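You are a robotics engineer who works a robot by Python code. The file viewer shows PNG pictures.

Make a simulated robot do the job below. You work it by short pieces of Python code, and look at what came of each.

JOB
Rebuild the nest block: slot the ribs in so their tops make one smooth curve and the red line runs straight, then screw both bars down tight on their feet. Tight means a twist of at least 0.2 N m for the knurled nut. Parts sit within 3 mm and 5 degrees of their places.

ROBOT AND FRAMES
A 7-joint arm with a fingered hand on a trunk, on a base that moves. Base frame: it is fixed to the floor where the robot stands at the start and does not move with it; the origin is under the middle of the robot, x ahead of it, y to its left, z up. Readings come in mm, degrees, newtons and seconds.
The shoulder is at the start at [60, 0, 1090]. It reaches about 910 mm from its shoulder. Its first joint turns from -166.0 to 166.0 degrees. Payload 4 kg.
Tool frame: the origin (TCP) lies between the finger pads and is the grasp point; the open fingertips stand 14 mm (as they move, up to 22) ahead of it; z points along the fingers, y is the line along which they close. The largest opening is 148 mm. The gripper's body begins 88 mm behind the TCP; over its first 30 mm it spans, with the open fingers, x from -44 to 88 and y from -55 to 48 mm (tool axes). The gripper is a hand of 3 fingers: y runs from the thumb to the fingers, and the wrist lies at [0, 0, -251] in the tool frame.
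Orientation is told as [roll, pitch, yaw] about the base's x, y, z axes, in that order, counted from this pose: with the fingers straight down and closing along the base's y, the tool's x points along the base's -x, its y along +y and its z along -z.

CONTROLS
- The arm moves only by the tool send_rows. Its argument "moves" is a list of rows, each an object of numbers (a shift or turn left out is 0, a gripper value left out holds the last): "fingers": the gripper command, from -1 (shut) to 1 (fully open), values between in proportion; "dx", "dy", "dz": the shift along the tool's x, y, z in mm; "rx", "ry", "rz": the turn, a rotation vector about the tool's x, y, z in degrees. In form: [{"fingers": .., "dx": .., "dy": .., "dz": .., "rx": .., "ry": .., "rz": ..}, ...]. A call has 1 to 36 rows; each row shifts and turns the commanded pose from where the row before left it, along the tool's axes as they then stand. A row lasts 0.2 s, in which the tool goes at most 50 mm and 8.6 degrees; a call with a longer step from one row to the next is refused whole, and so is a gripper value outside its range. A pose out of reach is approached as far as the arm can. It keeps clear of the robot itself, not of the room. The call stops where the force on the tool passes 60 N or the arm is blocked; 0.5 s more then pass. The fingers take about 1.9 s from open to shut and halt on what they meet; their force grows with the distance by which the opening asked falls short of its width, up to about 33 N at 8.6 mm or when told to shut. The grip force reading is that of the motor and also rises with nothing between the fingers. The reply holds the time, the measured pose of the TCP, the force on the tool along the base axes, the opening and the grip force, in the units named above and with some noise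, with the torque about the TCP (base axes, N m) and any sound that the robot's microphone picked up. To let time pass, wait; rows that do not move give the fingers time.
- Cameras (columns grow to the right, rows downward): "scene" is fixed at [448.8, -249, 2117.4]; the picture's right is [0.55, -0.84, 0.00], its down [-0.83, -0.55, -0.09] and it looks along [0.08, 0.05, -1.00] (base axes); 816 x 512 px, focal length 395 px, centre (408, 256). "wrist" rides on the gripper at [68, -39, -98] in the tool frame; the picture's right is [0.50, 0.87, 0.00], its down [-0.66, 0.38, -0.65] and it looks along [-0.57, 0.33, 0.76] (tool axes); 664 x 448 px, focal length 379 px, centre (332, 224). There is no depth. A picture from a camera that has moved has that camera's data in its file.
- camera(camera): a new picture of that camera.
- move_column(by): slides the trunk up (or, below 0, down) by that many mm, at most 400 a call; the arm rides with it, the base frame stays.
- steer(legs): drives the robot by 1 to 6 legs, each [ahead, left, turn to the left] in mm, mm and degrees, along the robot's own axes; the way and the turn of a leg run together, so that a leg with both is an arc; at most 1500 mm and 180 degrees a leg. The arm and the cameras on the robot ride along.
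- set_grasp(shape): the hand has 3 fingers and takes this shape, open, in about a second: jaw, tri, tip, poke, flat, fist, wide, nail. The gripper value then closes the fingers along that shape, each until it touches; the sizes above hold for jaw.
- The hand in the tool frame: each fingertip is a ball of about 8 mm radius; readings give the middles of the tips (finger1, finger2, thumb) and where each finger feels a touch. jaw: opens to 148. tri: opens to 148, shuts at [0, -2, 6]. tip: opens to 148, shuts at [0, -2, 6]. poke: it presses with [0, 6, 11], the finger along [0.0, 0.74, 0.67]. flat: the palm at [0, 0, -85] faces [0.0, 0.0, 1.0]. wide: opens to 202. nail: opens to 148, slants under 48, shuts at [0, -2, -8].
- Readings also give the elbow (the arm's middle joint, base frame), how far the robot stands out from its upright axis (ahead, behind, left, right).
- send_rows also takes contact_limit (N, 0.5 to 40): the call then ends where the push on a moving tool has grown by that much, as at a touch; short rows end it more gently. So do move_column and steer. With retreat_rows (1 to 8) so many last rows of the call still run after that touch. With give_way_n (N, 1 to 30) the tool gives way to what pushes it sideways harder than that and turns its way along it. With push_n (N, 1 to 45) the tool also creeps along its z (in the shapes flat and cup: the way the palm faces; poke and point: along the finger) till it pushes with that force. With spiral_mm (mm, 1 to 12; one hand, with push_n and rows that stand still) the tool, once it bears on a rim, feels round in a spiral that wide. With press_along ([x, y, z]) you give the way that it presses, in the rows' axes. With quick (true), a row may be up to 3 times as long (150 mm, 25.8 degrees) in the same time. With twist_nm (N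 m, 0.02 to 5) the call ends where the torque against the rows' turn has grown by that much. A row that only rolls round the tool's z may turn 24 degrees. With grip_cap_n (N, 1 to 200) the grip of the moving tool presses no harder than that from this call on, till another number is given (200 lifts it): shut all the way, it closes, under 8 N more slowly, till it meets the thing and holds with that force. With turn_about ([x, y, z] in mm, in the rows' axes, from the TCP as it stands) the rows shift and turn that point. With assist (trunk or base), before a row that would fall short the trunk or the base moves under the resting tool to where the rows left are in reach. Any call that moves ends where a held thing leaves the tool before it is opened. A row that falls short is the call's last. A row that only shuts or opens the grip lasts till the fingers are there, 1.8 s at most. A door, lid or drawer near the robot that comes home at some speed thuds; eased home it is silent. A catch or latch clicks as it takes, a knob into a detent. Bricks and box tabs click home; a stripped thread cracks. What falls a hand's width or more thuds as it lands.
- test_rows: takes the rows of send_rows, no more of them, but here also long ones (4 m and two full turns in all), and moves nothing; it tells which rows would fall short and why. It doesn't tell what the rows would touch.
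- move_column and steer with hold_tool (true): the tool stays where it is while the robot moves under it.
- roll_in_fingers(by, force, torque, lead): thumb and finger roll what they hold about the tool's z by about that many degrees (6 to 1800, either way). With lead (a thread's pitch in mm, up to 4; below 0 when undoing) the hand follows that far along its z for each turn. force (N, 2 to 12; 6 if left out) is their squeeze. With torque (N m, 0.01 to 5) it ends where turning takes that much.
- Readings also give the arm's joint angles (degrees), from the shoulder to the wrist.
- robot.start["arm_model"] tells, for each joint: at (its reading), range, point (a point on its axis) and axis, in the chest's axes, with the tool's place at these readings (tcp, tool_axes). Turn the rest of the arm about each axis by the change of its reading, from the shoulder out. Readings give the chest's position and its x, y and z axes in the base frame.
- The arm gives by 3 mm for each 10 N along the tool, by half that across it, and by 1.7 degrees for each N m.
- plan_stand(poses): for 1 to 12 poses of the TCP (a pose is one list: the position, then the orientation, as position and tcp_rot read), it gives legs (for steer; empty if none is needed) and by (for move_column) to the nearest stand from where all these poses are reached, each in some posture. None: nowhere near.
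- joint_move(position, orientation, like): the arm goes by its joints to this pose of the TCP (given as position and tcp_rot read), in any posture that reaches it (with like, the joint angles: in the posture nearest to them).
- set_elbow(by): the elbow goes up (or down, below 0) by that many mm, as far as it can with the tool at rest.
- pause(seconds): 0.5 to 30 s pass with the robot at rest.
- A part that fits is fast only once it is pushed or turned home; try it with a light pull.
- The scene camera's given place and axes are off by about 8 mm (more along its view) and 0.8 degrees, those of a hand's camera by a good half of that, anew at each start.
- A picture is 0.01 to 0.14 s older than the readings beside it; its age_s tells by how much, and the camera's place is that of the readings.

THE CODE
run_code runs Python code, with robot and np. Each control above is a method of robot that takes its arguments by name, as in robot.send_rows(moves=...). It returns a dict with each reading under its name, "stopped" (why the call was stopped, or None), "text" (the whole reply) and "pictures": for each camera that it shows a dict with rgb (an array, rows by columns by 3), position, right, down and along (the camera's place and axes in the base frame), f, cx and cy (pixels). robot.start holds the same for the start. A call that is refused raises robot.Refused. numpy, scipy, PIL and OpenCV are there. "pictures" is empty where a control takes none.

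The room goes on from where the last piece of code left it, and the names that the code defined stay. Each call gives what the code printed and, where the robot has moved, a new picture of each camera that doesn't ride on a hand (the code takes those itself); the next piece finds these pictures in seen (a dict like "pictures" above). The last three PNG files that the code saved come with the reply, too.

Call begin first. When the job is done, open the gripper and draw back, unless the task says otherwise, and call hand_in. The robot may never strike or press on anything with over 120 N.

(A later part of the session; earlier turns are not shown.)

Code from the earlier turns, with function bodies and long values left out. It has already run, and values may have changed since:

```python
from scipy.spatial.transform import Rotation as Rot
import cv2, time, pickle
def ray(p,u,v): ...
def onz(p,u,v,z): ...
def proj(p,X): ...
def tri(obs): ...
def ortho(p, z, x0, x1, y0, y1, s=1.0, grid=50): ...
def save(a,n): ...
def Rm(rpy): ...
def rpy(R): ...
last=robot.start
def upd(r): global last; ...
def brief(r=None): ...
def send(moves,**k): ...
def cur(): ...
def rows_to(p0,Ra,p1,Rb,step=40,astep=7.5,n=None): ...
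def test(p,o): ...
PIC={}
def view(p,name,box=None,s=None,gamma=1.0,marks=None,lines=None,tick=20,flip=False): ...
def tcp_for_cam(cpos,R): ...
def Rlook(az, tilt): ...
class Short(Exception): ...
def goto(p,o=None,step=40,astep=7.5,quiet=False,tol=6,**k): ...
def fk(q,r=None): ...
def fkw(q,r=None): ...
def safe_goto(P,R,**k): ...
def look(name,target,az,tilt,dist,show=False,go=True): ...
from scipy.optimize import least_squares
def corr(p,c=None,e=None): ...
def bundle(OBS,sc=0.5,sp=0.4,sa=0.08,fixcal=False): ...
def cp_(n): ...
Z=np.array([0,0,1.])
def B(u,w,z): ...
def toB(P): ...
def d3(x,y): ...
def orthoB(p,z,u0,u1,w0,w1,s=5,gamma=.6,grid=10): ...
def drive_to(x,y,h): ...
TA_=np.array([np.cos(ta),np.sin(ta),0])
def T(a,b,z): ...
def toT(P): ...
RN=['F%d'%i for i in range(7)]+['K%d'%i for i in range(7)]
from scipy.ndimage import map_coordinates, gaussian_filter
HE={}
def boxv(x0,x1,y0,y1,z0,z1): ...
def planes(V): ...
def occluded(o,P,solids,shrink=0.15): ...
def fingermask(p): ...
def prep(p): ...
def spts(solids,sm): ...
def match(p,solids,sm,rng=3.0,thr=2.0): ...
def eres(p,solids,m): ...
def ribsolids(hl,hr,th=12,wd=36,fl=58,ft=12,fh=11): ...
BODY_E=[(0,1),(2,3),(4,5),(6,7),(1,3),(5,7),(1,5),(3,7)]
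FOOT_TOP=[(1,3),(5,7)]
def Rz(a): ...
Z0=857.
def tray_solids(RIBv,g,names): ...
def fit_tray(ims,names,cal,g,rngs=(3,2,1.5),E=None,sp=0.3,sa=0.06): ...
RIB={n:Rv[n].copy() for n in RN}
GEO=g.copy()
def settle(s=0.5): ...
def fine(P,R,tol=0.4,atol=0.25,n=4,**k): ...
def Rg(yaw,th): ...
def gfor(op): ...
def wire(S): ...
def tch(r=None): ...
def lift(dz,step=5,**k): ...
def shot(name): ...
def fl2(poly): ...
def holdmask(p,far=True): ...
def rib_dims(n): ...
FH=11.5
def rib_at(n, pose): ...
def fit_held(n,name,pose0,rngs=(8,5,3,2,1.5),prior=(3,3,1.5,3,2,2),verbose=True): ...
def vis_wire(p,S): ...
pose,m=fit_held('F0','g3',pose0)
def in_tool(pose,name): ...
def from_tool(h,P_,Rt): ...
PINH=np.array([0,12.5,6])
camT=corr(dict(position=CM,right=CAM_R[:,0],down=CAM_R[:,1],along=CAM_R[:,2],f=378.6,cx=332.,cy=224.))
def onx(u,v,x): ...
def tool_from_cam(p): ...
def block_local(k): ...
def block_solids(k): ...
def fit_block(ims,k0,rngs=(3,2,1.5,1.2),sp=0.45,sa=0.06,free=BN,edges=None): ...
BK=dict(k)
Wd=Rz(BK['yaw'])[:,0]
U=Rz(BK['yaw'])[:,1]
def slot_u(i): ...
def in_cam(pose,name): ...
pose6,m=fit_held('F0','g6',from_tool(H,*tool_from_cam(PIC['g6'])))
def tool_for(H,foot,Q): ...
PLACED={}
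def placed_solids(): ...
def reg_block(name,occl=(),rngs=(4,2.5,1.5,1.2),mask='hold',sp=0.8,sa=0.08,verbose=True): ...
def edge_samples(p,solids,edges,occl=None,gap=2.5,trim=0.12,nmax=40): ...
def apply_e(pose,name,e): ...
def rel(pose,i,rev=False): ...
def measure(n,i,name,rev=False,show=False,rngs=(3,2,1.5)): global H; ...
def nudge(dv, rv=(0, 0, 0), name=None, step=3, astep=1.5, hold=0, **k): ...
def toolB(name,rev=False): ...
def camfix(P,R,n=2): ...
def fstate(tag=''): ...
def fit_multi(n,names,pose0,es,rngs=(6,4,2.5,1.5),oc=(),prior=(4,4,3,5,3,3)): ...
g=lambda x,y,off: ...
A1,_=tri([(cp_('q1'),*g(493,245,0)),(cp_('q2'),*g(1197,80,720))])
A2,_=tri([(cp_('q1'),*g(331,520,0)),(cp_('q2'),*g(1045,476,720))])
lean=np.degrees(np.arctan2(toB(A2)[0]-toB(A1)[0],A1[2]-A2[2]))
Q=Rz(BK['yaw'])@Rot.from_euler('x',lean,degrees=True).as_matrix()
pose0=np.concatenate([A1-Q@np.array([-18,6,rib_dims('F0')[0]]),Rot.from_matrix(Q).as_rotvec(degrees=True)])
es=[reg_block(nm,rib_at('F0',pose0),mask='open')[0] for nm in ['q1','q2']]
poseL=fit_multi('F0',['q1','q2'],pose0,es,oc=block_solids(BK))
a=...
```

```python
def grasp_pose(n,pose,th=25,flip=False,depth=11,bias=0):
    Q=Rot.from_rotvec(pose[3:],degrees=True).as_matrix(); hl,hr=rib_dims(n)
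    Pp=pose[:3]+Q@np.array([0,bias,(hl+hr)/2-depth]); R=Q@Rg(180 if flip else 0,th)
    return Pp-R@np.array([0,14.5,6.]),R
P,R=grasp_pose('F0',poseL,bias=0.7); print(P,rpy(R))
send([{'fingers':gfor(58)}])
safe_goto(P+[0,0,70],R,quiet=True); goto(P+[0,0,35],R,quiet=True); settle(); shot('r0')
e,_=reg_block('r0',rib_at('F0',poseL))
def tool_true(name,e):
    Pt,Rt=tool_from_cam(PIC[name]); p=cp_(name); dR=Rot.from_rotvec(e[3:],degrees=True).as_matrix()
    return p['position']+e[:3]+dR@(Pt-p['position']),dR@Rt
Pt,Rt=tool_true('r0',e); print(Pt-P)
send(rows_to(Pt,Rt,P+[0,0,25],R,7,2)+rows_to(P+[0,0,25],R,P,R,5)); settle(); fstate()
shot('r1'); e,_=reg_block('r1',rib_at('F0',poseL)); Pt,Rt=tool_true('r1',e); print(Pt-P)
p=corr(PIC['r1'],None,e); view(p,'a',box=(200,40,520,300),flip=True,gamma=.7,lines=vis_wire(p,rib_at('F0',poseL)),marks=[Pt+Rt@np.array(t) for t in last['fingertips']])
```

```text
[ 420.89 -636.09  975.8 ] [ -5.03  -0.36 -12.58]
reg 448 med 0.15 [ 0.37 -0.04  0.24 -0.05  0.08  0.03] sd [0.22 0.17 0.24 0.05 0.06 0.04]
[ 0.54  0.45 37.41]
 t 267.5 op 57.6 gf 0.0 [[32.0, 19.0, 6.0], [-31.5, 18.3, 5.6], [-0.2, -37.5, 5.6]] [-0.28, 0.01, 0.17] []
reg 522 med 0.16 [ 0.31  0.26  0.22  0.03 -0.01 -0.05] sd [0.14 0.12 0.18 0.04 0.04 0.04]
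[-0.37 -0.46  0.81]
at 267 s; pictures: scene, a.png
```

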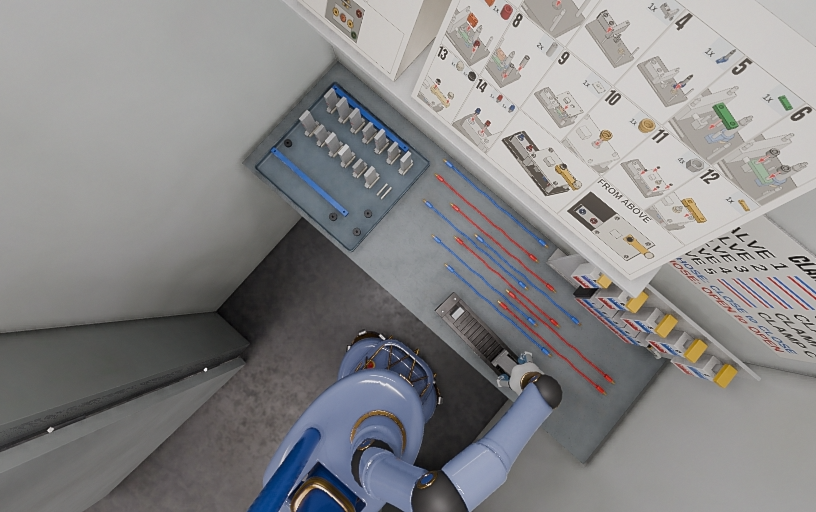

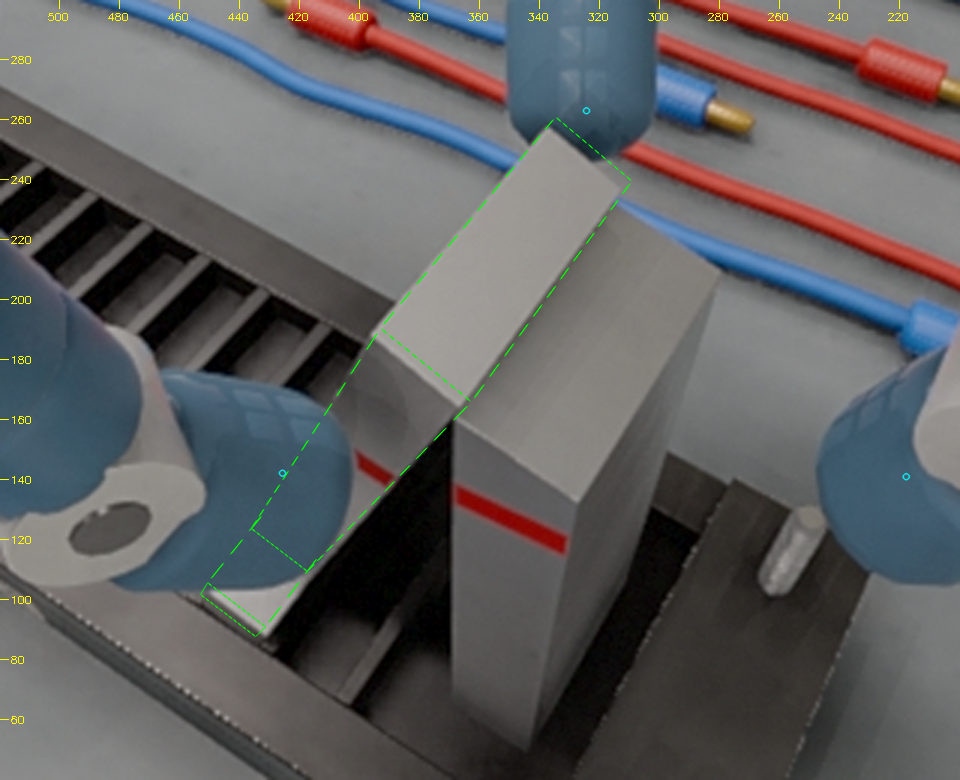

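```python
poseL[:3]-=1.2*Wd; P,R=grasp_pose('F0',poseL,bias=0.7)
send(rows_to(Pt,Rt,P,R,5))
for op in [46,40.5,36.5,33.5]:
    send([{'fingers':gfor(op)}]); settle(); 
fstate(); settle(2.5); fstate()
H0=in_tool(pose,'g3'); H=in_cam(pose6,'g6')
p,Ra=cur(); goto(p+Z*14+U*4,Ra,step=3,quiet=True); settle(1); fstate()
shot('r2'); pose,m=fit_held('F0','r2',from_tool(H,*tool_from_cam(PIC['r2'])),rngs=(5,3,2,1.5)); H=in_cam(pose,'r2'); print(rel(pose,12))
p=cp_('r2'); view(p,'a',box=(200,40,520,300),flip=True,gamma=.7,lines=vis_wire(p,rib_at('F0',pose)))
```

```text
t 273.4 op 33.6 gf 0.0 [[24.5, 14.2, 7.5], [-23.0, 14.6, 7.4], [-0.3, -24.2, 6.2]] [0.3, 0.35, 0.62] ['touch: [[17.8, 13.4, 6.6], [-18.1, 13.7, 7.4], -]']
 t 275.9 op 34.1 gf 0.1 [[22.4, 12.8, 6.5], [-22.7, 13.2, 5.6], [-0.3, -24.2, 6.2]] [0.28, 0.71, -0.18] ['touch: [[18.0, 13.5, 5.4], [-19.0, 12.4, 6.6], -]']
 t 278.4 op 33.2 gf 0.2 [[23.0, 11.9, 6.1], [-22.5, 11.7, 5.5], [-0.3, -24.2, 6.2]] [0.04, 0.16, -1.46] ['touch: [[18.6, 11.9, 6.2], [-17.6, 12.3, 6.2], -]']
fit 135 foot pts 23 med 0.19 d [-0.66  1.03  0.62  1.21  1.06  0.41] sd [0.12 0.02 0.24 0.06 0.07 0.14]
[-4.98  7.1  14.17 21.48  1.09  0.84]
at 278 s; pictures: scene, a.png
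```

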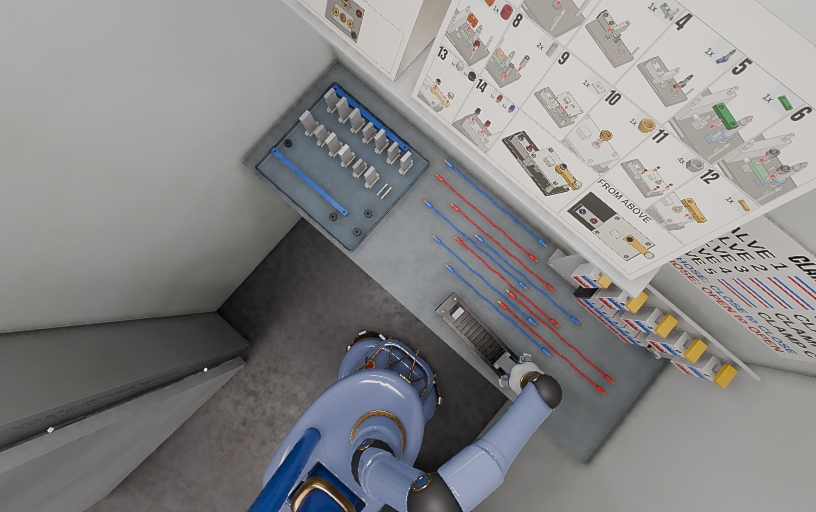

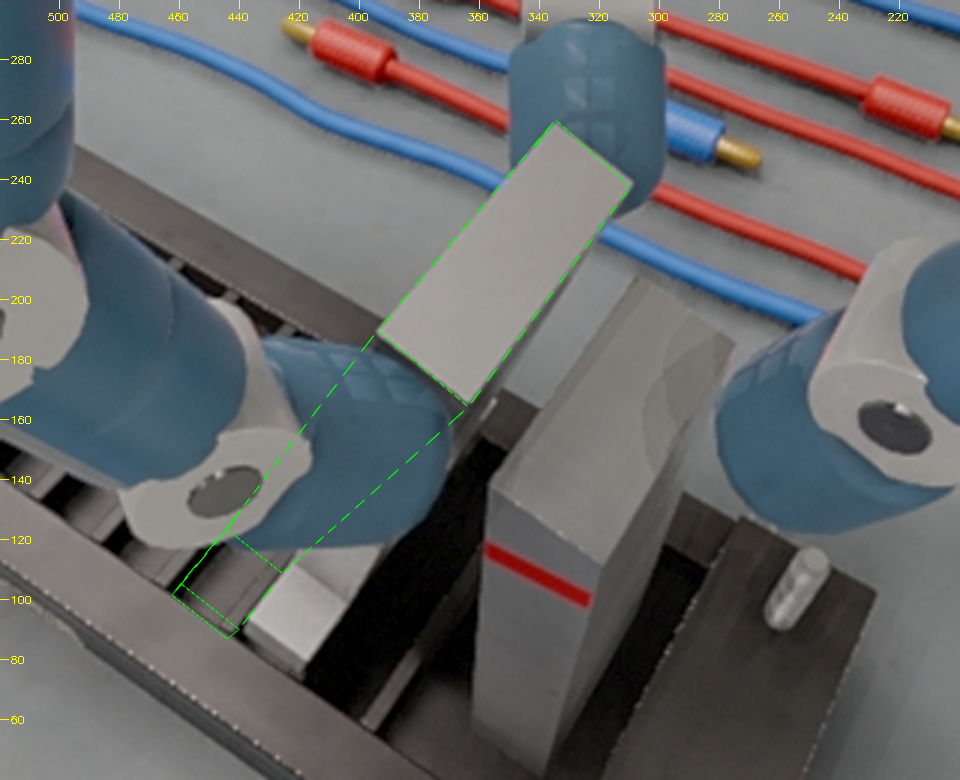

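```python
def swing(n,pose,a):
    hl,hr=rib_dims(n); Q=Rot.from_rotvec(pose[3:],degrees=True); piv=np.array([0,0,(hl+hr)/2-11])
    c=pose[:3]+Q.apply(piv); Q2=Q*Rot.from_euler('xy',a,degrees=True)
    return np.concatenate([c-Q2.apply(piv),Q2.as_rotvec(degrees=True)])
def scan_swing(n,name,pose0,rng=12):
    p0=PIC[name]; G=prep(p0); g=(G[0]+G[1]+G[2])/3; p=corr(p0); mk=holdmask(p0,far=False)
    best=None
    Q=Rot.from_rotvec(pose0[3:],degrees=True).as_matrix(); sg=np.sign((np.array(p['position'])-pose0[:3])@Q[:,0])
    xs=sg*np.linspace(21,27.5,5); ys=np.linspace(-4.5,4.5,5)
    inner=np.array([[x,y,FH] for x in xs for y in (-4.8,4.8)]+[[sg*27.9,y,FH] for y in ys])
    outer=np.array([[x,y,FH] for x in xs for y in (-7.3,7.3)]+[[sg*30.4,y,FH] for y in ys])
    for a in np.arange(-rng,rng+.1,.4):
        for b in np.arange(-2.4,2.5,.4):
            ps=swing(n,pose0,[a,b]); Q=Rot.from_rotvec(ps[3:],degrees=True).as_matrix()
            qi=proj(p,inner@Q.T+ps[:3]); qo=proj(p,outer@Q.T+ps[:3])
            ok=~mk[qi[:,1].astype(int),qi[:,0].astype(int)]&~mk[qo[:,1].astype(int),qo[:,0].astype(int)]
            if ok.sum()<5: continue
            dv=map_coordinates(g,[qi[ok,1]-.5,qi[ok,0]-.5],order=1)-map_coordinates(g,[qo[ok,1]-.5,qo[ok,0]-.5],order=1)
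            sc=np.clip(dv,-40,40).sum()
            if best is None or sc>best[0]: best=(sc,a,b,ps)
    return best
b=scan_swing('F0','r2',from_tool(H,*tool_from_cam(PIC['r2']))); print(b[:3])
pose,m=fit_held('F0','r2',b[3],rngs=(4,3,2,1.5)); H=in_cam(pose,'r2'); d=rel(pose,12); print(d)
nudge([-d[0],-d[1]+0,20-d[2]],-d[3:],'r2',step=3,astep=2); settle()
def remeasure(n,i,name,rev=False,show=False):
    global H
    shot(name); b=scan_swing(n,name,from_tool(H,*tool_from_cam(PIC[name])))
    pose,m=fit_held(n,name,b[3],rngs=(4,3,2,1.5),verbose=False); H=in_cam(pose,name); print('swing',np.round(b[:3],1))
    return measure(n,i,name,rev,show)
d=remeasure('F0',12,'r3',show=True); print(last['tcp_rot'])
```

```text
(np.float32(600.0), np.float64(-8.799999999999997), np.float64(-2.0))
fit 129 foot pts 46 med 0.22 d [ 0.47 -0.78 -0.35  0.79  0.72  0.19] sd [0.09 0.09 0.16 0.08 0.05 0.13]
[-2.25 -6.16  9.67 13.47 -0.21  0.66]
swing [600.    2.4  -0.8]
fit 98 foot pts 40 med 0.09 d [ 0.    0.   -0.01  0.    0.   -0.01] sd [0.08 0.04 0.14 0.06 0.04 0.15]
reg 587 med 0.15 [ 0.55  0.01  1.65 -0.18 -0.01 -0.04] sd [0.16 0.17 0.14 0.04 0.04 0.03]
r3 foot vs slot (w,u,z; tilt w,u; yaw) [ 1.63  4.78 21.19  2.93 -0.28 -0.55] n 98 587
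[-18.4, 0.0, -12.8]
at 282 s; pictures: scene, a.png
```

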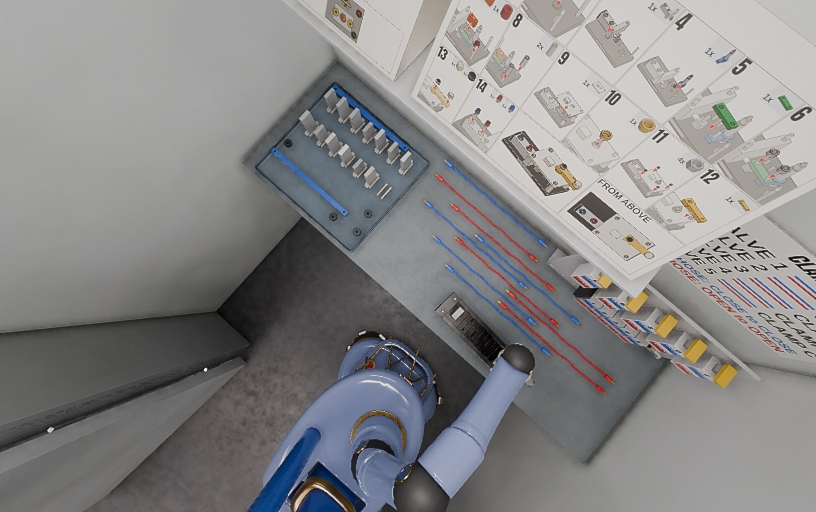

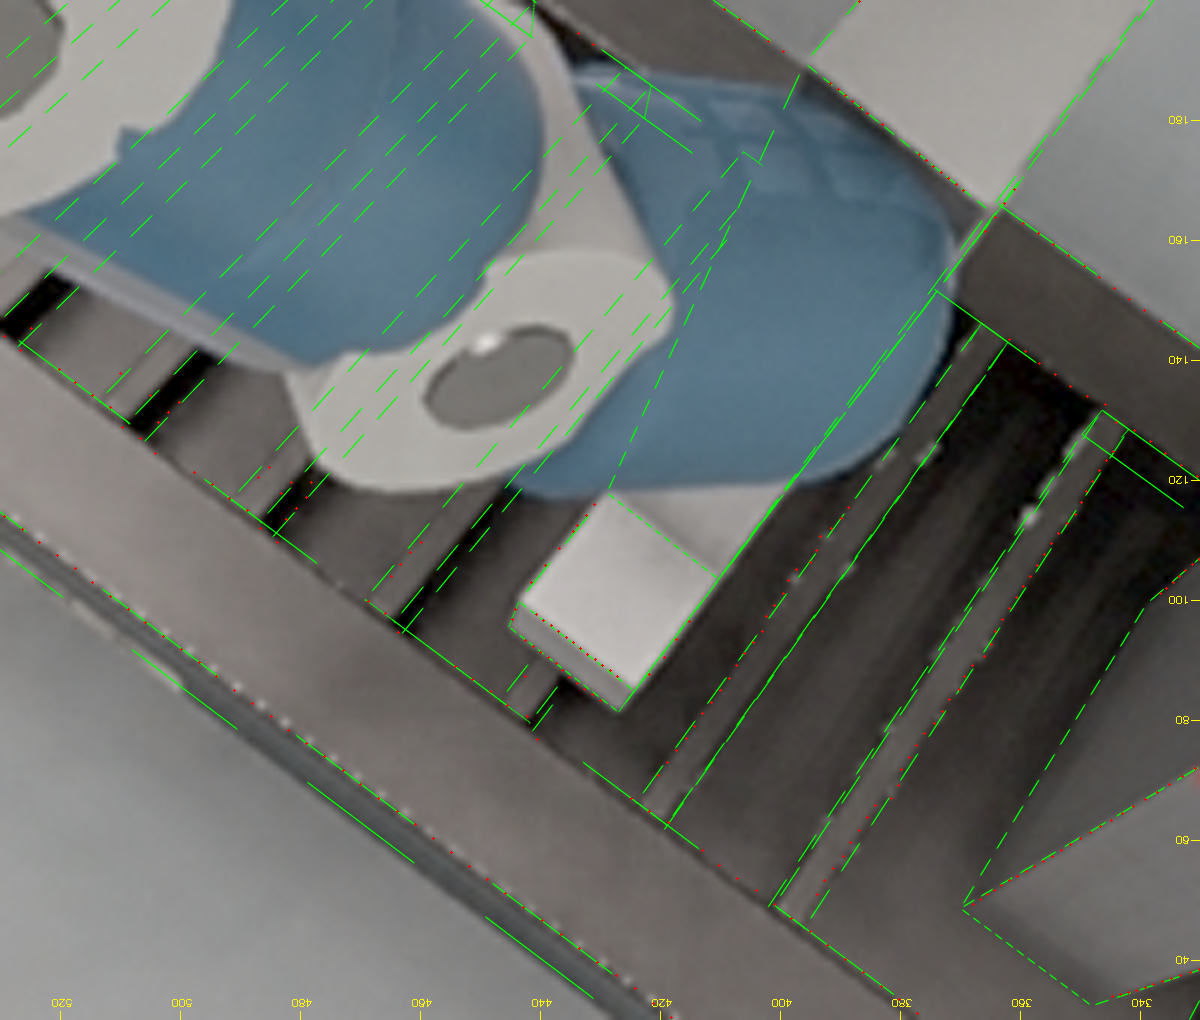

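```python
CNT=[0]
def nm_(): CNT[0]+=1; return 'm%d'%(CNT[0]%12)
def servo(n,i,d,name,rev=False,zh=1.8,tol=0.17):
    for j in range(9):
        if abs(d[0])<tol and abs(d[1])<tol and abs(d[2]-zh)<0.6 and abs(d[3])<0.6 and abs(d[4])<0.35 and abs(d[5])<0.22: return d,name
        big=max(abs(d[0]),abs(d[1]))>1.2 or np.abs(d[3:]).max()>0.8
        zt=max(zh,min(d[2],6)) if big else zh
        rv=-d[3:]*(np.abs(d[3:])>[0.5,0.25,0.15])
        nudge([-d[0],-d[1],zt-d[2]],rv,name); settle(); name=nm_(); d=measure(n,i,name,rev,rngs=(4,2.5,1.5) if big else (3,2,1.5))
    return d,name
def mf(): return np.array(last['mean force'])
d,nm=servo('F0',12,d,'r3')
settle(1); f0=mf()
nudge([-d[0],-d[1],-2-d[2]],name=nm,step=1); settle(1); print(mf()-f0); nm=nm_(); d=measure('F0',12,nm)
```

```text
m1 foot vs slot (w,u,z; tilt w,u; yaw) [ 0.32  0.43  6.13  0.25 -0.27  0.  ] n 101 590
m2 foot vs slot (w,u,z; tilt w,u; yaw) [0.47 0.46 1.45 0.1  0.25 0.16] n 157 596
m3 foot vs slot (w,u,z; tilt w,u; yaw) [-0.12 -0.25  1.89  0.11  0.28  0.13] n 101 591
m4 foot vs slot (w,u,z; tilt w,u; yaw) [-1.09 -0.46  1.31  0.11  0.14 -0.07] n 98 599
m5 foot vs slot (w,u,z; tilt w,u; yaw) [0.02 0.9  1.82 0.05 0.29 0.27] n 98 604
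m6 foot vs slot (w,u,z; tilt w,u; yaw) [ 0.84  0.28  2.17  0.06 -0.3  -0.22] n 96 597
m7 foot vs slot (w,u,z; tilt w,u; yaw) [-1.27 -0.81  1.69  0.06  0.34 -0.34] n 93 602
m8 foot vs slot (w,u,z; tilt w,u; yaw) [ 0.88 -0.13  2.1   0.06 -0.32  0.23] n 93 592
m9 foot vs slot (w,u,z; tilt w,u; yaw) [-1.    0.59  1.48  0.43 -0.03  0.33] n 90 596
[0.3  0.31 0.1 ]
m10 foot vs slot (w,u,z; tilt w,u; yaw) [ 0.02  0.25 -1.61 -0.05  0.1   0.78] n 96 603
at 296 s; pictures: scene
```

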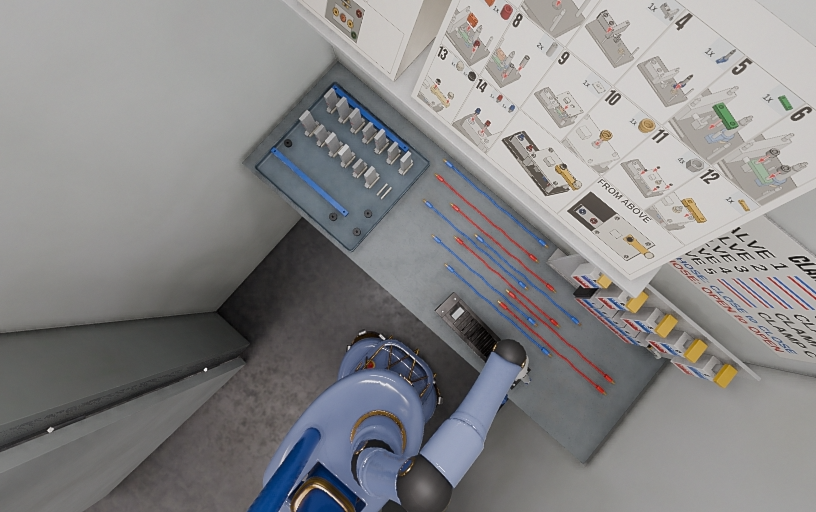

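```python
nudge([0,0,-3],name=nm,step=1); settle()
shot('_'); Pt,Rt=tool_from_cam(PIC['_']); pin=Pt+Rt@PINH; R2=Rt@Rot.from_euler('x',4,degrees=True).as_matrix(); print(rpy(Rt),rpy(R2))
assert rpy(R2)[0]<rpy(Rt)[0]
send(rows_to(Pt,Rt,pin-R2@PINH,R2,3,1)); settle(); d=remeasure('F0',12,'m1')
r=nudge([0,0,-6],name='m1',step=1,contact_limit=3); settle(); print(r['stopped'],mf()); d=measure('F0',12,'m2')
def release():
    send([{'fingers':gfor(45.5)}])
    for j in range(10):
        settle(1.0)
        if not tch(): break
        if j==6: send([{'fingers':gfor(49)}])
    fstate('rel')
    send([{'fingers':gfor(56)}]); settle(1.0)
    if tch() or min(abs(t[0]) for t in last['fingertips'][:2])<29: fstate(); raise Short('still touching')
assert d[2]<-6.5
release(); lift(45,10); PLACED[12]=('F0',False); settle()
shot('p1'); e,_=reg_block('p1'); p=corr(PIC['p1'],None,e)
view(p,'a',box=(200,20,520,280),flip=True,gamma=.7,lines=vis_wire(p,placed_solids()))
```

```text
[-21.25   0.03 -12.33] [-25.25   0.03 -12.33]
swing [550.7   3.6   0.8]
m1 foot vs slot (w,u,z; tilt w,u; yaw) [-0.01 -0.22 -5.35 -0.24  0.08  0.35] n 140 583
stopped in row 6: the force on the tool changed by as much as was asked; the commanded pose now lies on the row's line, as far along as the tool got [-0.42  0.4   1.46]
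m2 foot vs slot (w,u,z; tilt w,u; yaw) [ 0.38 -0.13 -7.78 -0.43 -0.11  0.5 ] n 147 597
rel t 308.0 op 44.6 gf 0.1 [[26.4, 15.2, 5.2], [-26.0, 16.7, 5.8], [-1.0, -29.8, 5.7]] [-0.03, -0.3, 0.23] []
reg 471 med 0.14 [-0.22  0.35 -0.54 -0.2   0.1  -0.14] sd [0.25 0.21 0.21 0.05 0.06 0.05]
at 312 s; pictures: scene, a.png
```

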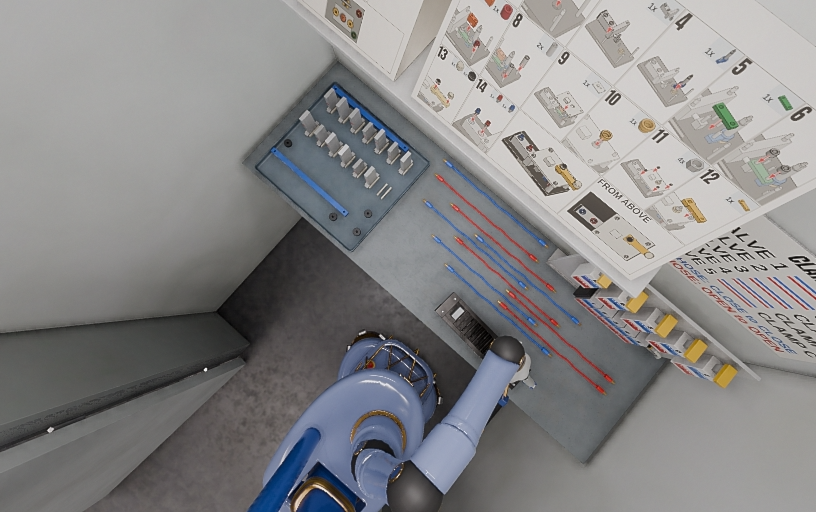

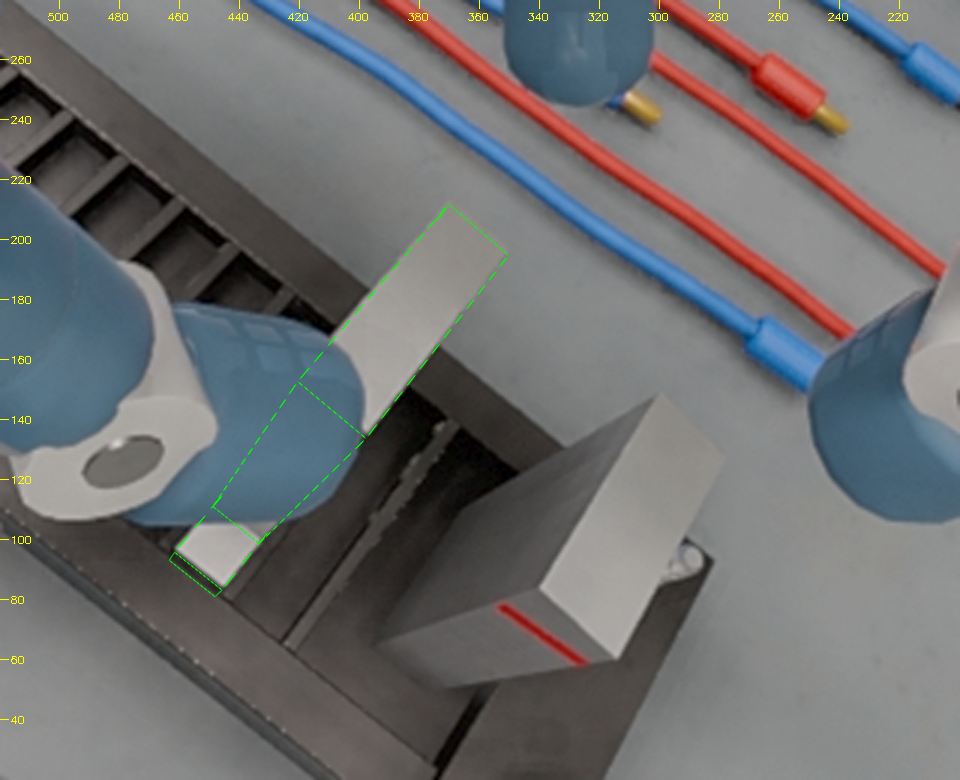

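```python
ZSEAT=BK['zt']-7.7
def placed_solids():
    S=[]
    for i,(n,rev) in PLACED.items():
        S+=rib_at(n,np.array([*B(slot_u(i),0,ZSEAT),0,0,BK['yaw']+(180 if rev else 0)]))
    return S
f2=lambda x,y:(664-x/2,448-y/2)
print('corner',[toT(tri([(cp_('t6'),*f2(322,127)),(cp_('t5'),*f2(476,268))])[0])],toT(onz(cp_('t6'),*f2(322,127),853)))
print('back',toT(onz(cp_('t7'),*f2(1050,127),853)),toT(onz(cp_('t7'),*f2(550,119),853)),'left',toT(onz(cp_('t6'),*f2(190,620),853)))
INTRAY=[n for n in RN if n!='F0']
def base_T(): return toT([*last['robot x, y, heading'][:2],0])
lift(90,20)
def yaw_now(): return rpy(cur()[1])[2]
def carry(flip,th=25):
    b=base_T(); return T(b[0]+450,b[1]-60,1115), Rg(-8.6-(180 if flip else 0),th)
def turn_to(P,R,flipfrom,flipto,step=30,astep=7):
    if flipfrom!=flipto:
        p,Ra=cur(); sg=-1 if flipto else 1
        safe_goto((p+P)/2,Rz(sg*90)@Ra,step=step,astep=astep,quiet=True)
    safe_goto(P,R,step=step,astep=astep,quiet=True)
turn_to(*carry(True),False,True); print(last['joint angles'])
drive_to(*T(110,70,0)[:2],-8); print(base_T()); print(last['text'])
```

```text
corner [array([951.27, 513.83, 811.59])] [905.24 487.32 853.  ]
back [899.9 -47.1 853. ] [904.89 233.18 853.  ] left [628.59 487.43 853.  ]
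[6.9, 12.8, -19.8, 96.0, 26.9, 84.6, 58.4]
base [117.1, 54.3, -7.1] None  tcp [554.6, -63.8, 1117.0]
[108.65  69.69   0.  ]
t: 322.6
position: [554.6, -63.8, 1117.0]
tcp_rot: [-25.3, 0.0, 172.1]
force: [0.1, 0.2, 0.4]
torque: [0.0, 0.0, 0.02]
opening: 54.9
gripper_force: 0.1
shape: jaw
fingertips: [[31.2, 17.4, 5.8], [-30.9, 18.0, 6.4], [0.1, -36.5, 5.6]]
joint angles: [6.9, 12.7, -19.7, 96.1, 26.9, 84.6, 58.3]
elbow: [278.8, 7.2, 1407.6]
trunk travel left (down, up): [-523.0, 67.0]
robot x, y, heading: [117.1, 54.3, -7.1]
stands out: [545.0, 318.0, 311.0, 321.0]
chest position: [117.8, 56.5, 1087.5]
chest axes: [[0.9917, -0.1284, -0.0001], [0.1284, 0.9917, -0.0002], [0.0001, 0.0002, 1.0]]
at 323 s; pictures: scene
```

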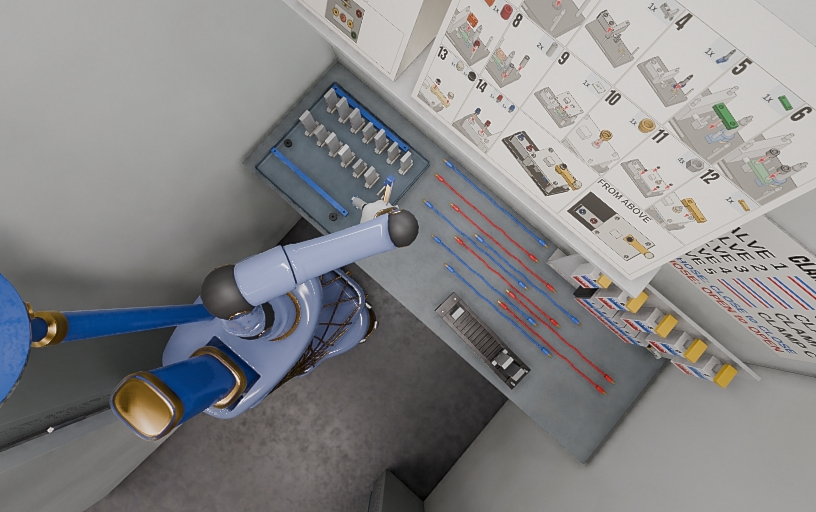

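```python
r=upd(robot.move_column(by=55)); print(r['position'],r['trunk travel left (down, up)'])
def tray_pose(n): return np.array([*RIB[n][:2],Z0,0,0,RIB[n][2]])
for n in ['K5','K6','K0','F6']:
    P,R=grasp_pose(n,tray_pose(n),flip=True)
    print(n,toT(P),test(P+[0,0,110],R).split('\n')[0][:300],'|',test(P,R).split('\n')[0][:300])
    w=P+[0,0,110]+R@[0,0,-251]; sh=np.array(last['chest position'])+60*np.array(last['chest axes'][0]); print(np.linalg.norm(w-sh))
```

```text
[555.2, -65.2, 1171.5] [-578.0, 12.0]
K5 [779.34 347.4  959.29] every row is in reach | every row is in reach
651.7909544879029
K6 [780.13 399.43 946.83] every row is in reach | every row is in reach
665.0739475545555
K0 [776.18  87.67 962.67] every row is in reach | every row is in reach
633.6219308535681
F6 [675.04 400.57 963.82] every row is in reach | every row is in reach
575.6023256651412
at 324 s; pictures: scene
```

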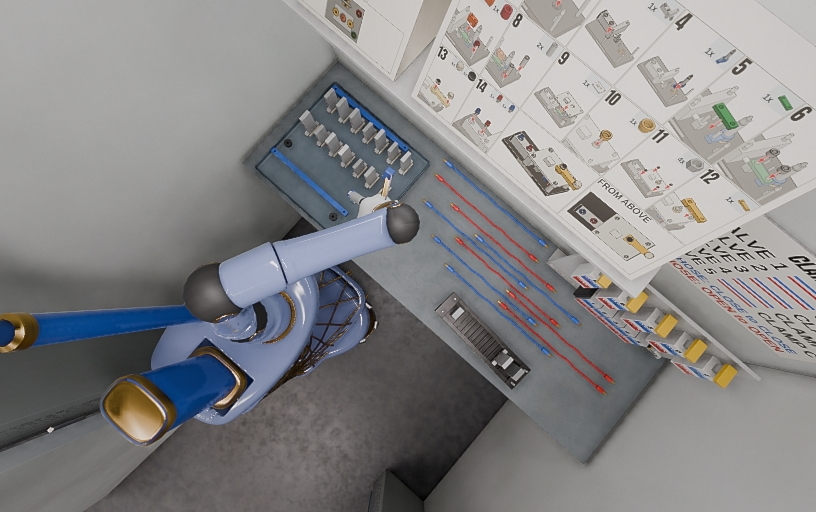

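```python
drive_to(*T(124,110,0)[:2],-7.8); print(base_T())
def reach(P,R):
    sh=np.array(last['chest position'])+60*np.array(last['chest axes'][0]); return np.linalg.norm(np.array(P)+R@[0,0,-251]-sh)
def safe_goto(P,R,**k):
    if reach(P,R)>648: raise Short('too far %.0f'%reach(P,R))
    t=test(P,R)
    if not t.startswith('every'): 
        print(t); raise Short('unreachable')
    return goto(P,R,**k)
def genmask(p):
    a=cv2.GaussianBlur(p['rgb'].astype(np.float32),(0,0),1.0)
    m=np.zeros(a.shape[:2],np.uint8)
    o=np.array(camT['position'])
    for t in p['tips']:
        t=np.array(t); r=np.linalg.norm(t[:2]); d=np.array([t[0],t[1],0])/r
        rd=np.interp(r,[24,30,39,82],[34,39,46,77]); rp=np.interp(r,[24,30,39,82],[54,57,61,64])
        ch=[(t,10.5),(d*rd+[0,0,-17],13),(d*rp+[0,0,-45],15),(d*(rp-12)+[0,0,-85],15)]
        for (A,ra),(Bq,rb) in zip(ch[:-1],ch[1:]):
            for s in np.linspace(0,1,12):
                c=A*(1-s)+Bq*s; z=(c-o)@camT['along']
                if z<15: continue
                q=proj(camT,c); cv2.circle(m,(int(q[0]),int(q[1])),int((ra*(1-s)+rb*s)*378.6/z*(1+0.25*((q[0]-332)/378)**2))+2,1,-1)
    return m>0
def reg_tray(name,rngs=(5,3,2,1.5),verbose=True):
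    p0=PIC[name]; prep(p0); mk=genmask(p0); e=np.zeros(6)
    S=tray_solids(RIB,GEO,INTRAY); nr=len(INTRAY)
    edges=[(2*k,a,b) for k in range(nr) for a,b in BODY_E]+[(2*k+1,a,b) for k in range(nr) for a,b in FOOT_TOP]
    for rng in rngs:
        p=corr(p0,None,e); p['mask']=mk
        m=match(p,S,edge_samples(p,S,edges,nmax=25),rng,thr=2.5)
        s=least_squares(lambda e:np.concatenate([eres(corr(p0,None,e),S,m)/0.8,e/np.array([.8]*3+[.1]*3)]),e,loss='cauchy',f_scale=max(.6,rng/2.5)); e=s.x
    if verbose: print('regT',len(m[0]),'med %.2f'%(np.median(abs(s.fun[:-6]))*.8),e)
    return e,m
def hover(n,flip,show=True):
    P,R=grasp_pose(n,tray_pose(n),flip=flip)
    if abs(last['opening']-57)>3: send([{'fingers':gfor(57)}])
    back=-30*TA_ if n[0]=='K' else 0*TA_
    top=max(P[2]+70,1030)
    safe_goto(np.array([*(P+back)[:2],top]),R,quiet=True)
    safe_goto(P+[0,0,32],R,quiet=True,step=20); settle(); shot('hv')
    e,m=reg_tray('hv'); Pt,Rt=tool_true('hv',e); print('hover err',Pt-P-[0,0,32],last['joint angles'])
    if show:
        p=corr(PIC['hv'],None,e); q=dict(p); q['rgb']=p['rgb'].copy(); mk=genmask(p); q['rgb'][mk]=(q['rgb'][mk]*.7).astype(np.uint8)
        view(q,'a',flip=True,lines=vis_wire(p,tray_solids(RIB,GEO,[n])))
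    return P,R,Pt,Rt
hv=hover('K5',True)
```

```text
base [141.8, 94.5, -8.1] None  tcp [574.6, -31.5, 1171.5]
[127.66 112.87   0.  ]
regT 552 med 0.20 [-0.67  0.35 -0.57  0.02  0.16  0.04]
hover err [2.02 1.33 0.87] [-16.0, 54.7, -7.2, 57.4, 33.3, 65.8, 89.7]
at 329 s; pictures: scene, a.png
```

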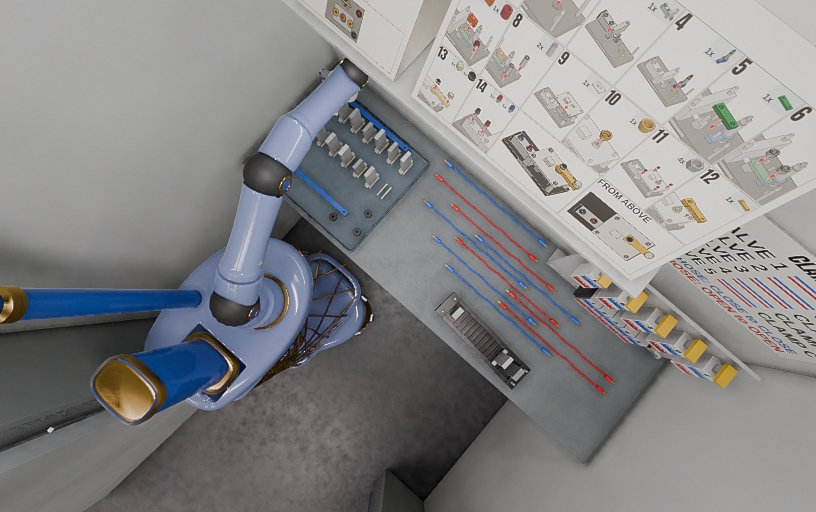

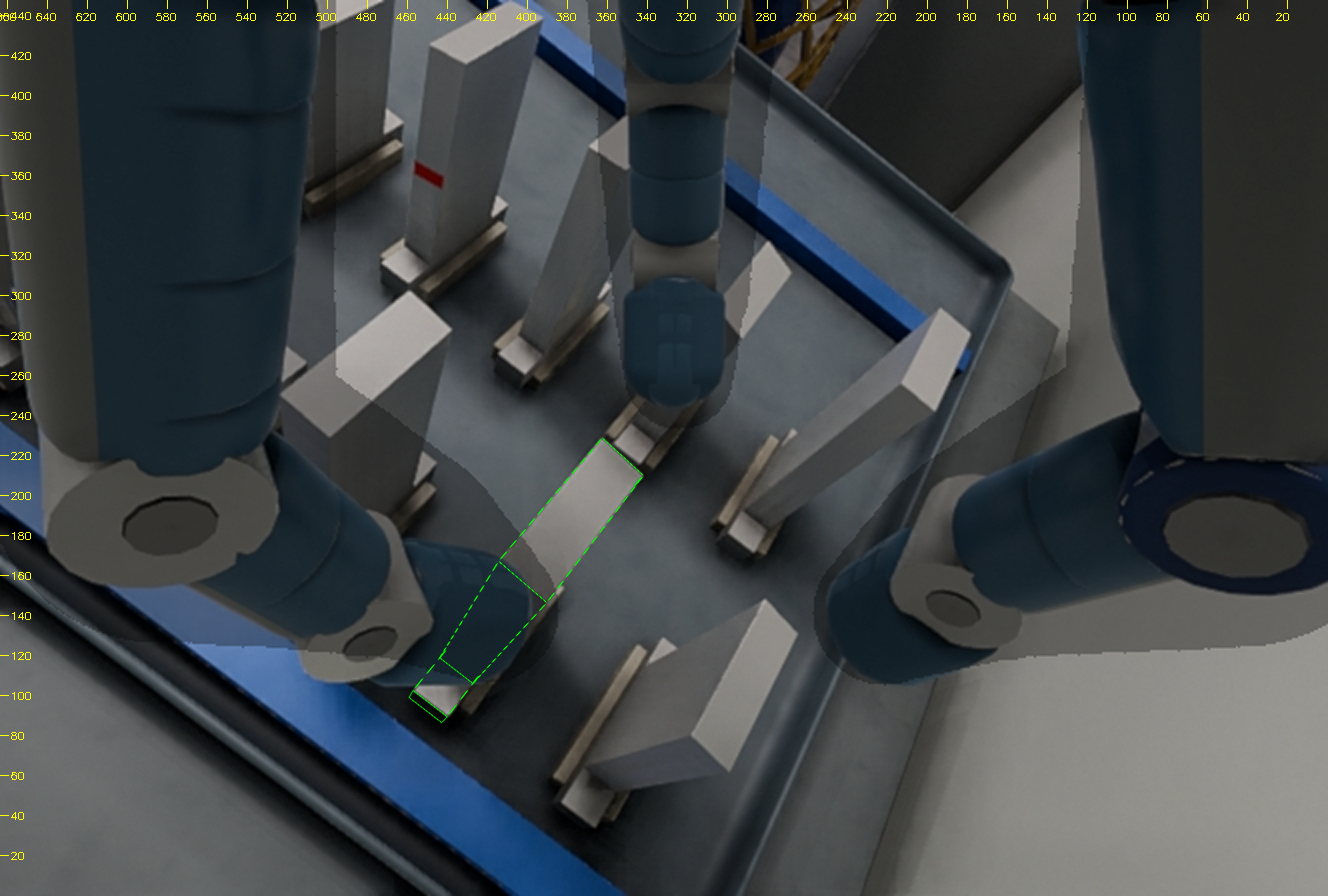

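```python
def genmask(p):
    m=np.zeros(p['rgb'].shape[:2],np.uint8); o=np.array(camT['position'])
    for t in p['tips']:
        t=np.array(t); r=np.linalg.norm(t[:2]); d=np.array([t[0],t[1],0])/r
        rd=np.interp(r,[24,30,39,82],[34,39,46,77])+7; rp=np.interp(r,[24,30,39,82],[54,57,61,64])+5
        ch=[(t,10.5),(d*rd+[0,0,-11],13),(d*rp+[0,0,-41],15),(d*(rp-15)+[0,0,-85],14)]
        for (A,ra),(Bq,rb) in zip(ch[:-1],ch[1:]):
            for s in np.linspace(0,1,12):
                c=A*(1-s)+Bq*s; z=(c-o)@camT['along']
                if z<15: continue
                q=proj(camT,c); cv2.circle(m,(int(q[0]),int(q[1])),int((ra*(1-s)+rb*s)*378.6/z*(1+0.25*((q[0]-332)/378)**2))+2,1,-1)
    return m>0
def touch_ok():
    t=tch(); 
    t=[l for l in t if l.startswith('touch')]
    return bool(t) and t[0].count('[')==3 and t[0].endswith('-]')
def pinch(n,flip,hv):
    global H
    P,R,Pt,Rt=hv
    send(rows_to(Pt,Rt,P+[0,0,24],R,6,2)+rows_to(P+[0,0,24],R,P,R,6)); settle()
    if tch() or np.linalg.norm(mf())>2: fstate(); raise Short('touch on the way down')
    shot('hv'); e,m=reg_tray('hv',verbose=False); Pt,Rt=tool_true('hv',e); print('grasp err',R.T@(Pt-P))
    if np.linalg.norm((Pt-P)[:2])>0.7 or abs((Pt-P)[2])>1.2:
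        send(rows_to(Pt,Rt,Pt+0.85*(P-Pt),Rt,6,2)); settle()
    for op in [46,40.5,36.5,33.5]: send([{'fingers':gfor(op)}])
    settle(2.5)
    if not touch_ok(): fstate(); raise Short('no pinch')
    shot('_'); Pt,Rt=tool_from_cam(PIC['_'])
    send(rows_to(Pt,Rt,Pt+[0,0,8],Rt,2)+rows_to(Pt+[0,0,8],Rt,Pt+[0,0,25],Rt,5)); settle(1); fstate('lifted')
    if not touch_ok(): raise Short('lost')
    INTRAY.remove(n)
    ps=tray_pose(n); Q=Rot.from_rotvec(ps[3:],degrees=True).as_matrix()
    ps[:3]+=R@np.array([0,-2.2,0]); H=(R.T@(ps[:3]-P),R.T@Q)
    p,Ra=cur(); goto(np.array([*(p-(30*TA_ if n[0]=='K' else 0))[:2],p[2]-25+(968-Z0)+8]),Ra,step=15,quiet=True)
pinch('K5',True,hv)
def carry_off(flip_from,flip_to):
    P,R=carry(flip_from); P[2]=1115
    p,Ra=cur(); safe_goto(np.array([*(p-TA_*60)[:2],max(p[2],1085)]),Ra,step=20,quiet=True)
    turn_to(P,carry(flip_to)[1],flip_from,flip_to,step=20,astep=5)
    if not touch_ok(): fstate(); raise Short('lost')
carry_off(True,False)
drive_to(*T(40,-400,0)[:2],-8); fstate()
def inhand(n,name='ih'):
    global H
    shot(name); b=scan_swing(n,name,from_tool(H,*tool_from_cam(PIC[name])))
    pose,m=fit_held(n,name,b[3],rngs=(5,3,2,1.5)); H=in_cam(pose,name); print('swing',np.round(b[:3],1)); return pose
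pose=inhand('K5'); print(pose); p=cp_('ih'); view(p,'a',box=(280,40,500,280),flip=True,gamma=.7,lines=vis_wire(p,rib_at('K5',pose)))
```

```text
grasp err [ 0.3   1.08 -0.82]
lifted t 341.2 op 34.1 gf 0.1 [[23.2, 11.8, 6.0], [-23.2, 12.7, 5.8], [-0.4, -24.2, 6.4]] [0.09, -0.01, -1.09] ['touch: [[18.0, 11.8, 5.7], [-17.7, 11.8, 6.3], -]']
base [-15.6, -415.5, -8.1] None  tcp [424.2, -533.4, 1114.3]
 t 357.1 op 33.7 gf 0.0 [[21.8, 14.0, 6.0], [-22.0, 13.3, 6.2], [-0.4, -24.2, 6.4]] None ['touch: [[18.2, 13.1, 6.0], [-18.1, 12.6, 6.3], -]']
fit 137 foot pts 24 med 0.17 d [ 1.7  -0.35  1.01 -0.11  1.27 -0.11] sd [0.08 0.03 0.14 0.08 0.05 0.19]
swing [560.   -0.8  -2.4]
[ 423.65 -520.83 1013.82    1.2    -1.48  170.75]
at 357 s; pictures: scene, a.png
```

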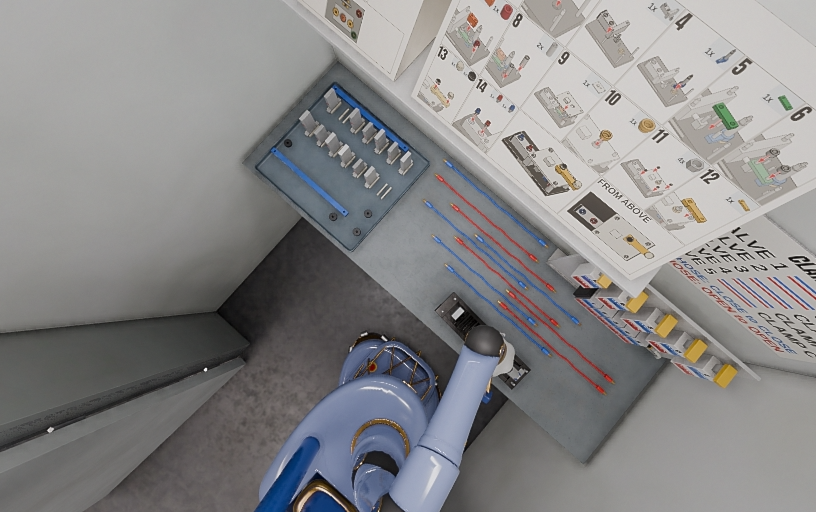

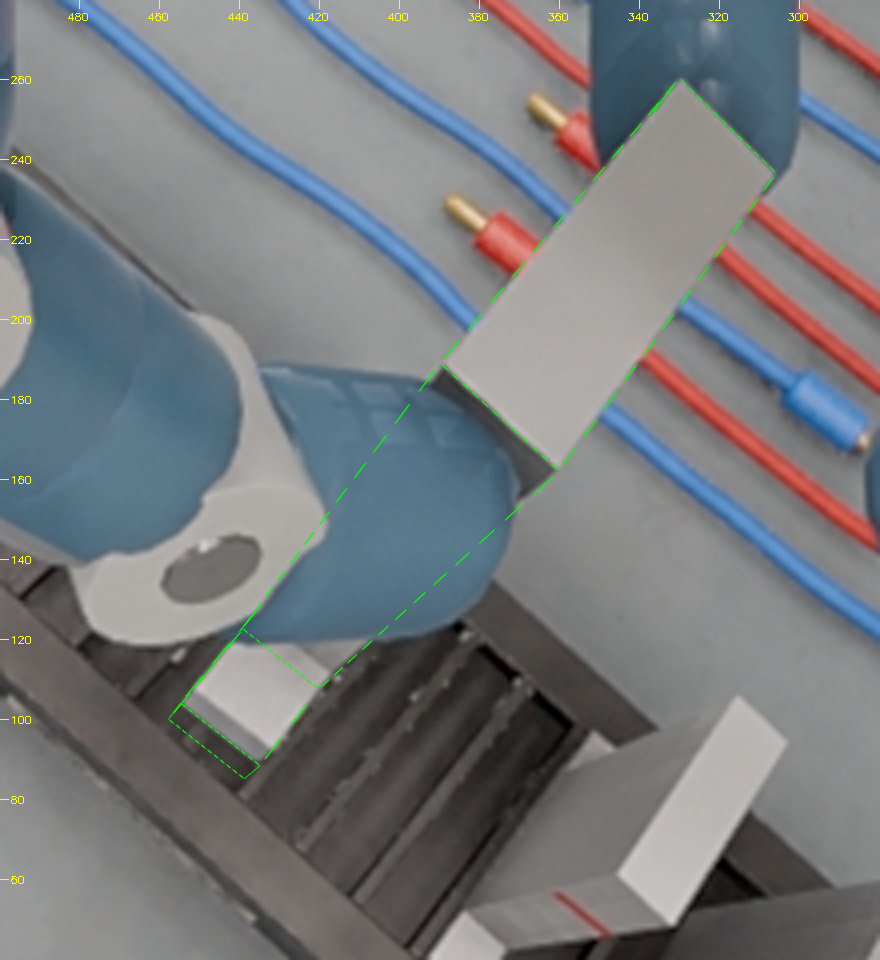

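```python
def fit_score(n,name,pose,m):
    p=corr(PIC[name]); r=eres(p,rib_at(n,pose),m)/m[3]
    return float((np.exp(-(r/0.6)**2)*m[3]*(m[0][:,0]==1)).sum())
def inhand(n,name='ih',new=True,verbose=True):
    global H
    if new: shot(name)
    p0=from_tool(H,*tool_from_cam(PIC[name]))
    b=scan_swing(n,name,p0); res=[]
    for bb in sorted({round(float(b[2]),1),-1.6,-0.8,0.,0.8,1.6}):
        pose,m=fit_held(n,name,swing(n,p0,[b[1],bb]),rngs=(4,2.5,1.5),verbose=False)
        res.append((fit_score(n,name,pose,m),bb,pose))
    if verbose: print('swing %.1f'%b[1],[(round(a,1),bb) for a,bb,_ in res])
    pose=max(res,key=lambda r:r[0])[2]; H=in_cam(pose,name); return pose
P,R=grasp_pose('K5',tray_pose('K5'),flip=True); ps=tray_pose('K5'); Q=Rot.from_rotvec(ps[3:],degrees=True).as_matrix(); ps[:3]+=R@np.array([0,-2.2,0]); H=(R.T@(ps[:3]-P),R.T@Q)
pose=inhand('K5',new=False); print(pose); p=cp_('ih'); view(p,'a',box=(280,40,500,280),flip=True,gamma=.7,lines=vis_wire(p,rib_at('K5',pose)))
```

```text
swing -0.8 [(21.8, -2.4), (21.1, -1.6), (33.5, -0.8), (33.5, 0.0), (19.8, 0.8), (19.8, 1.6)]
[ 426.31 -521.34 1012.65   -0.49   -1.3   170.83]
at 357 s; pictures: a.png
```

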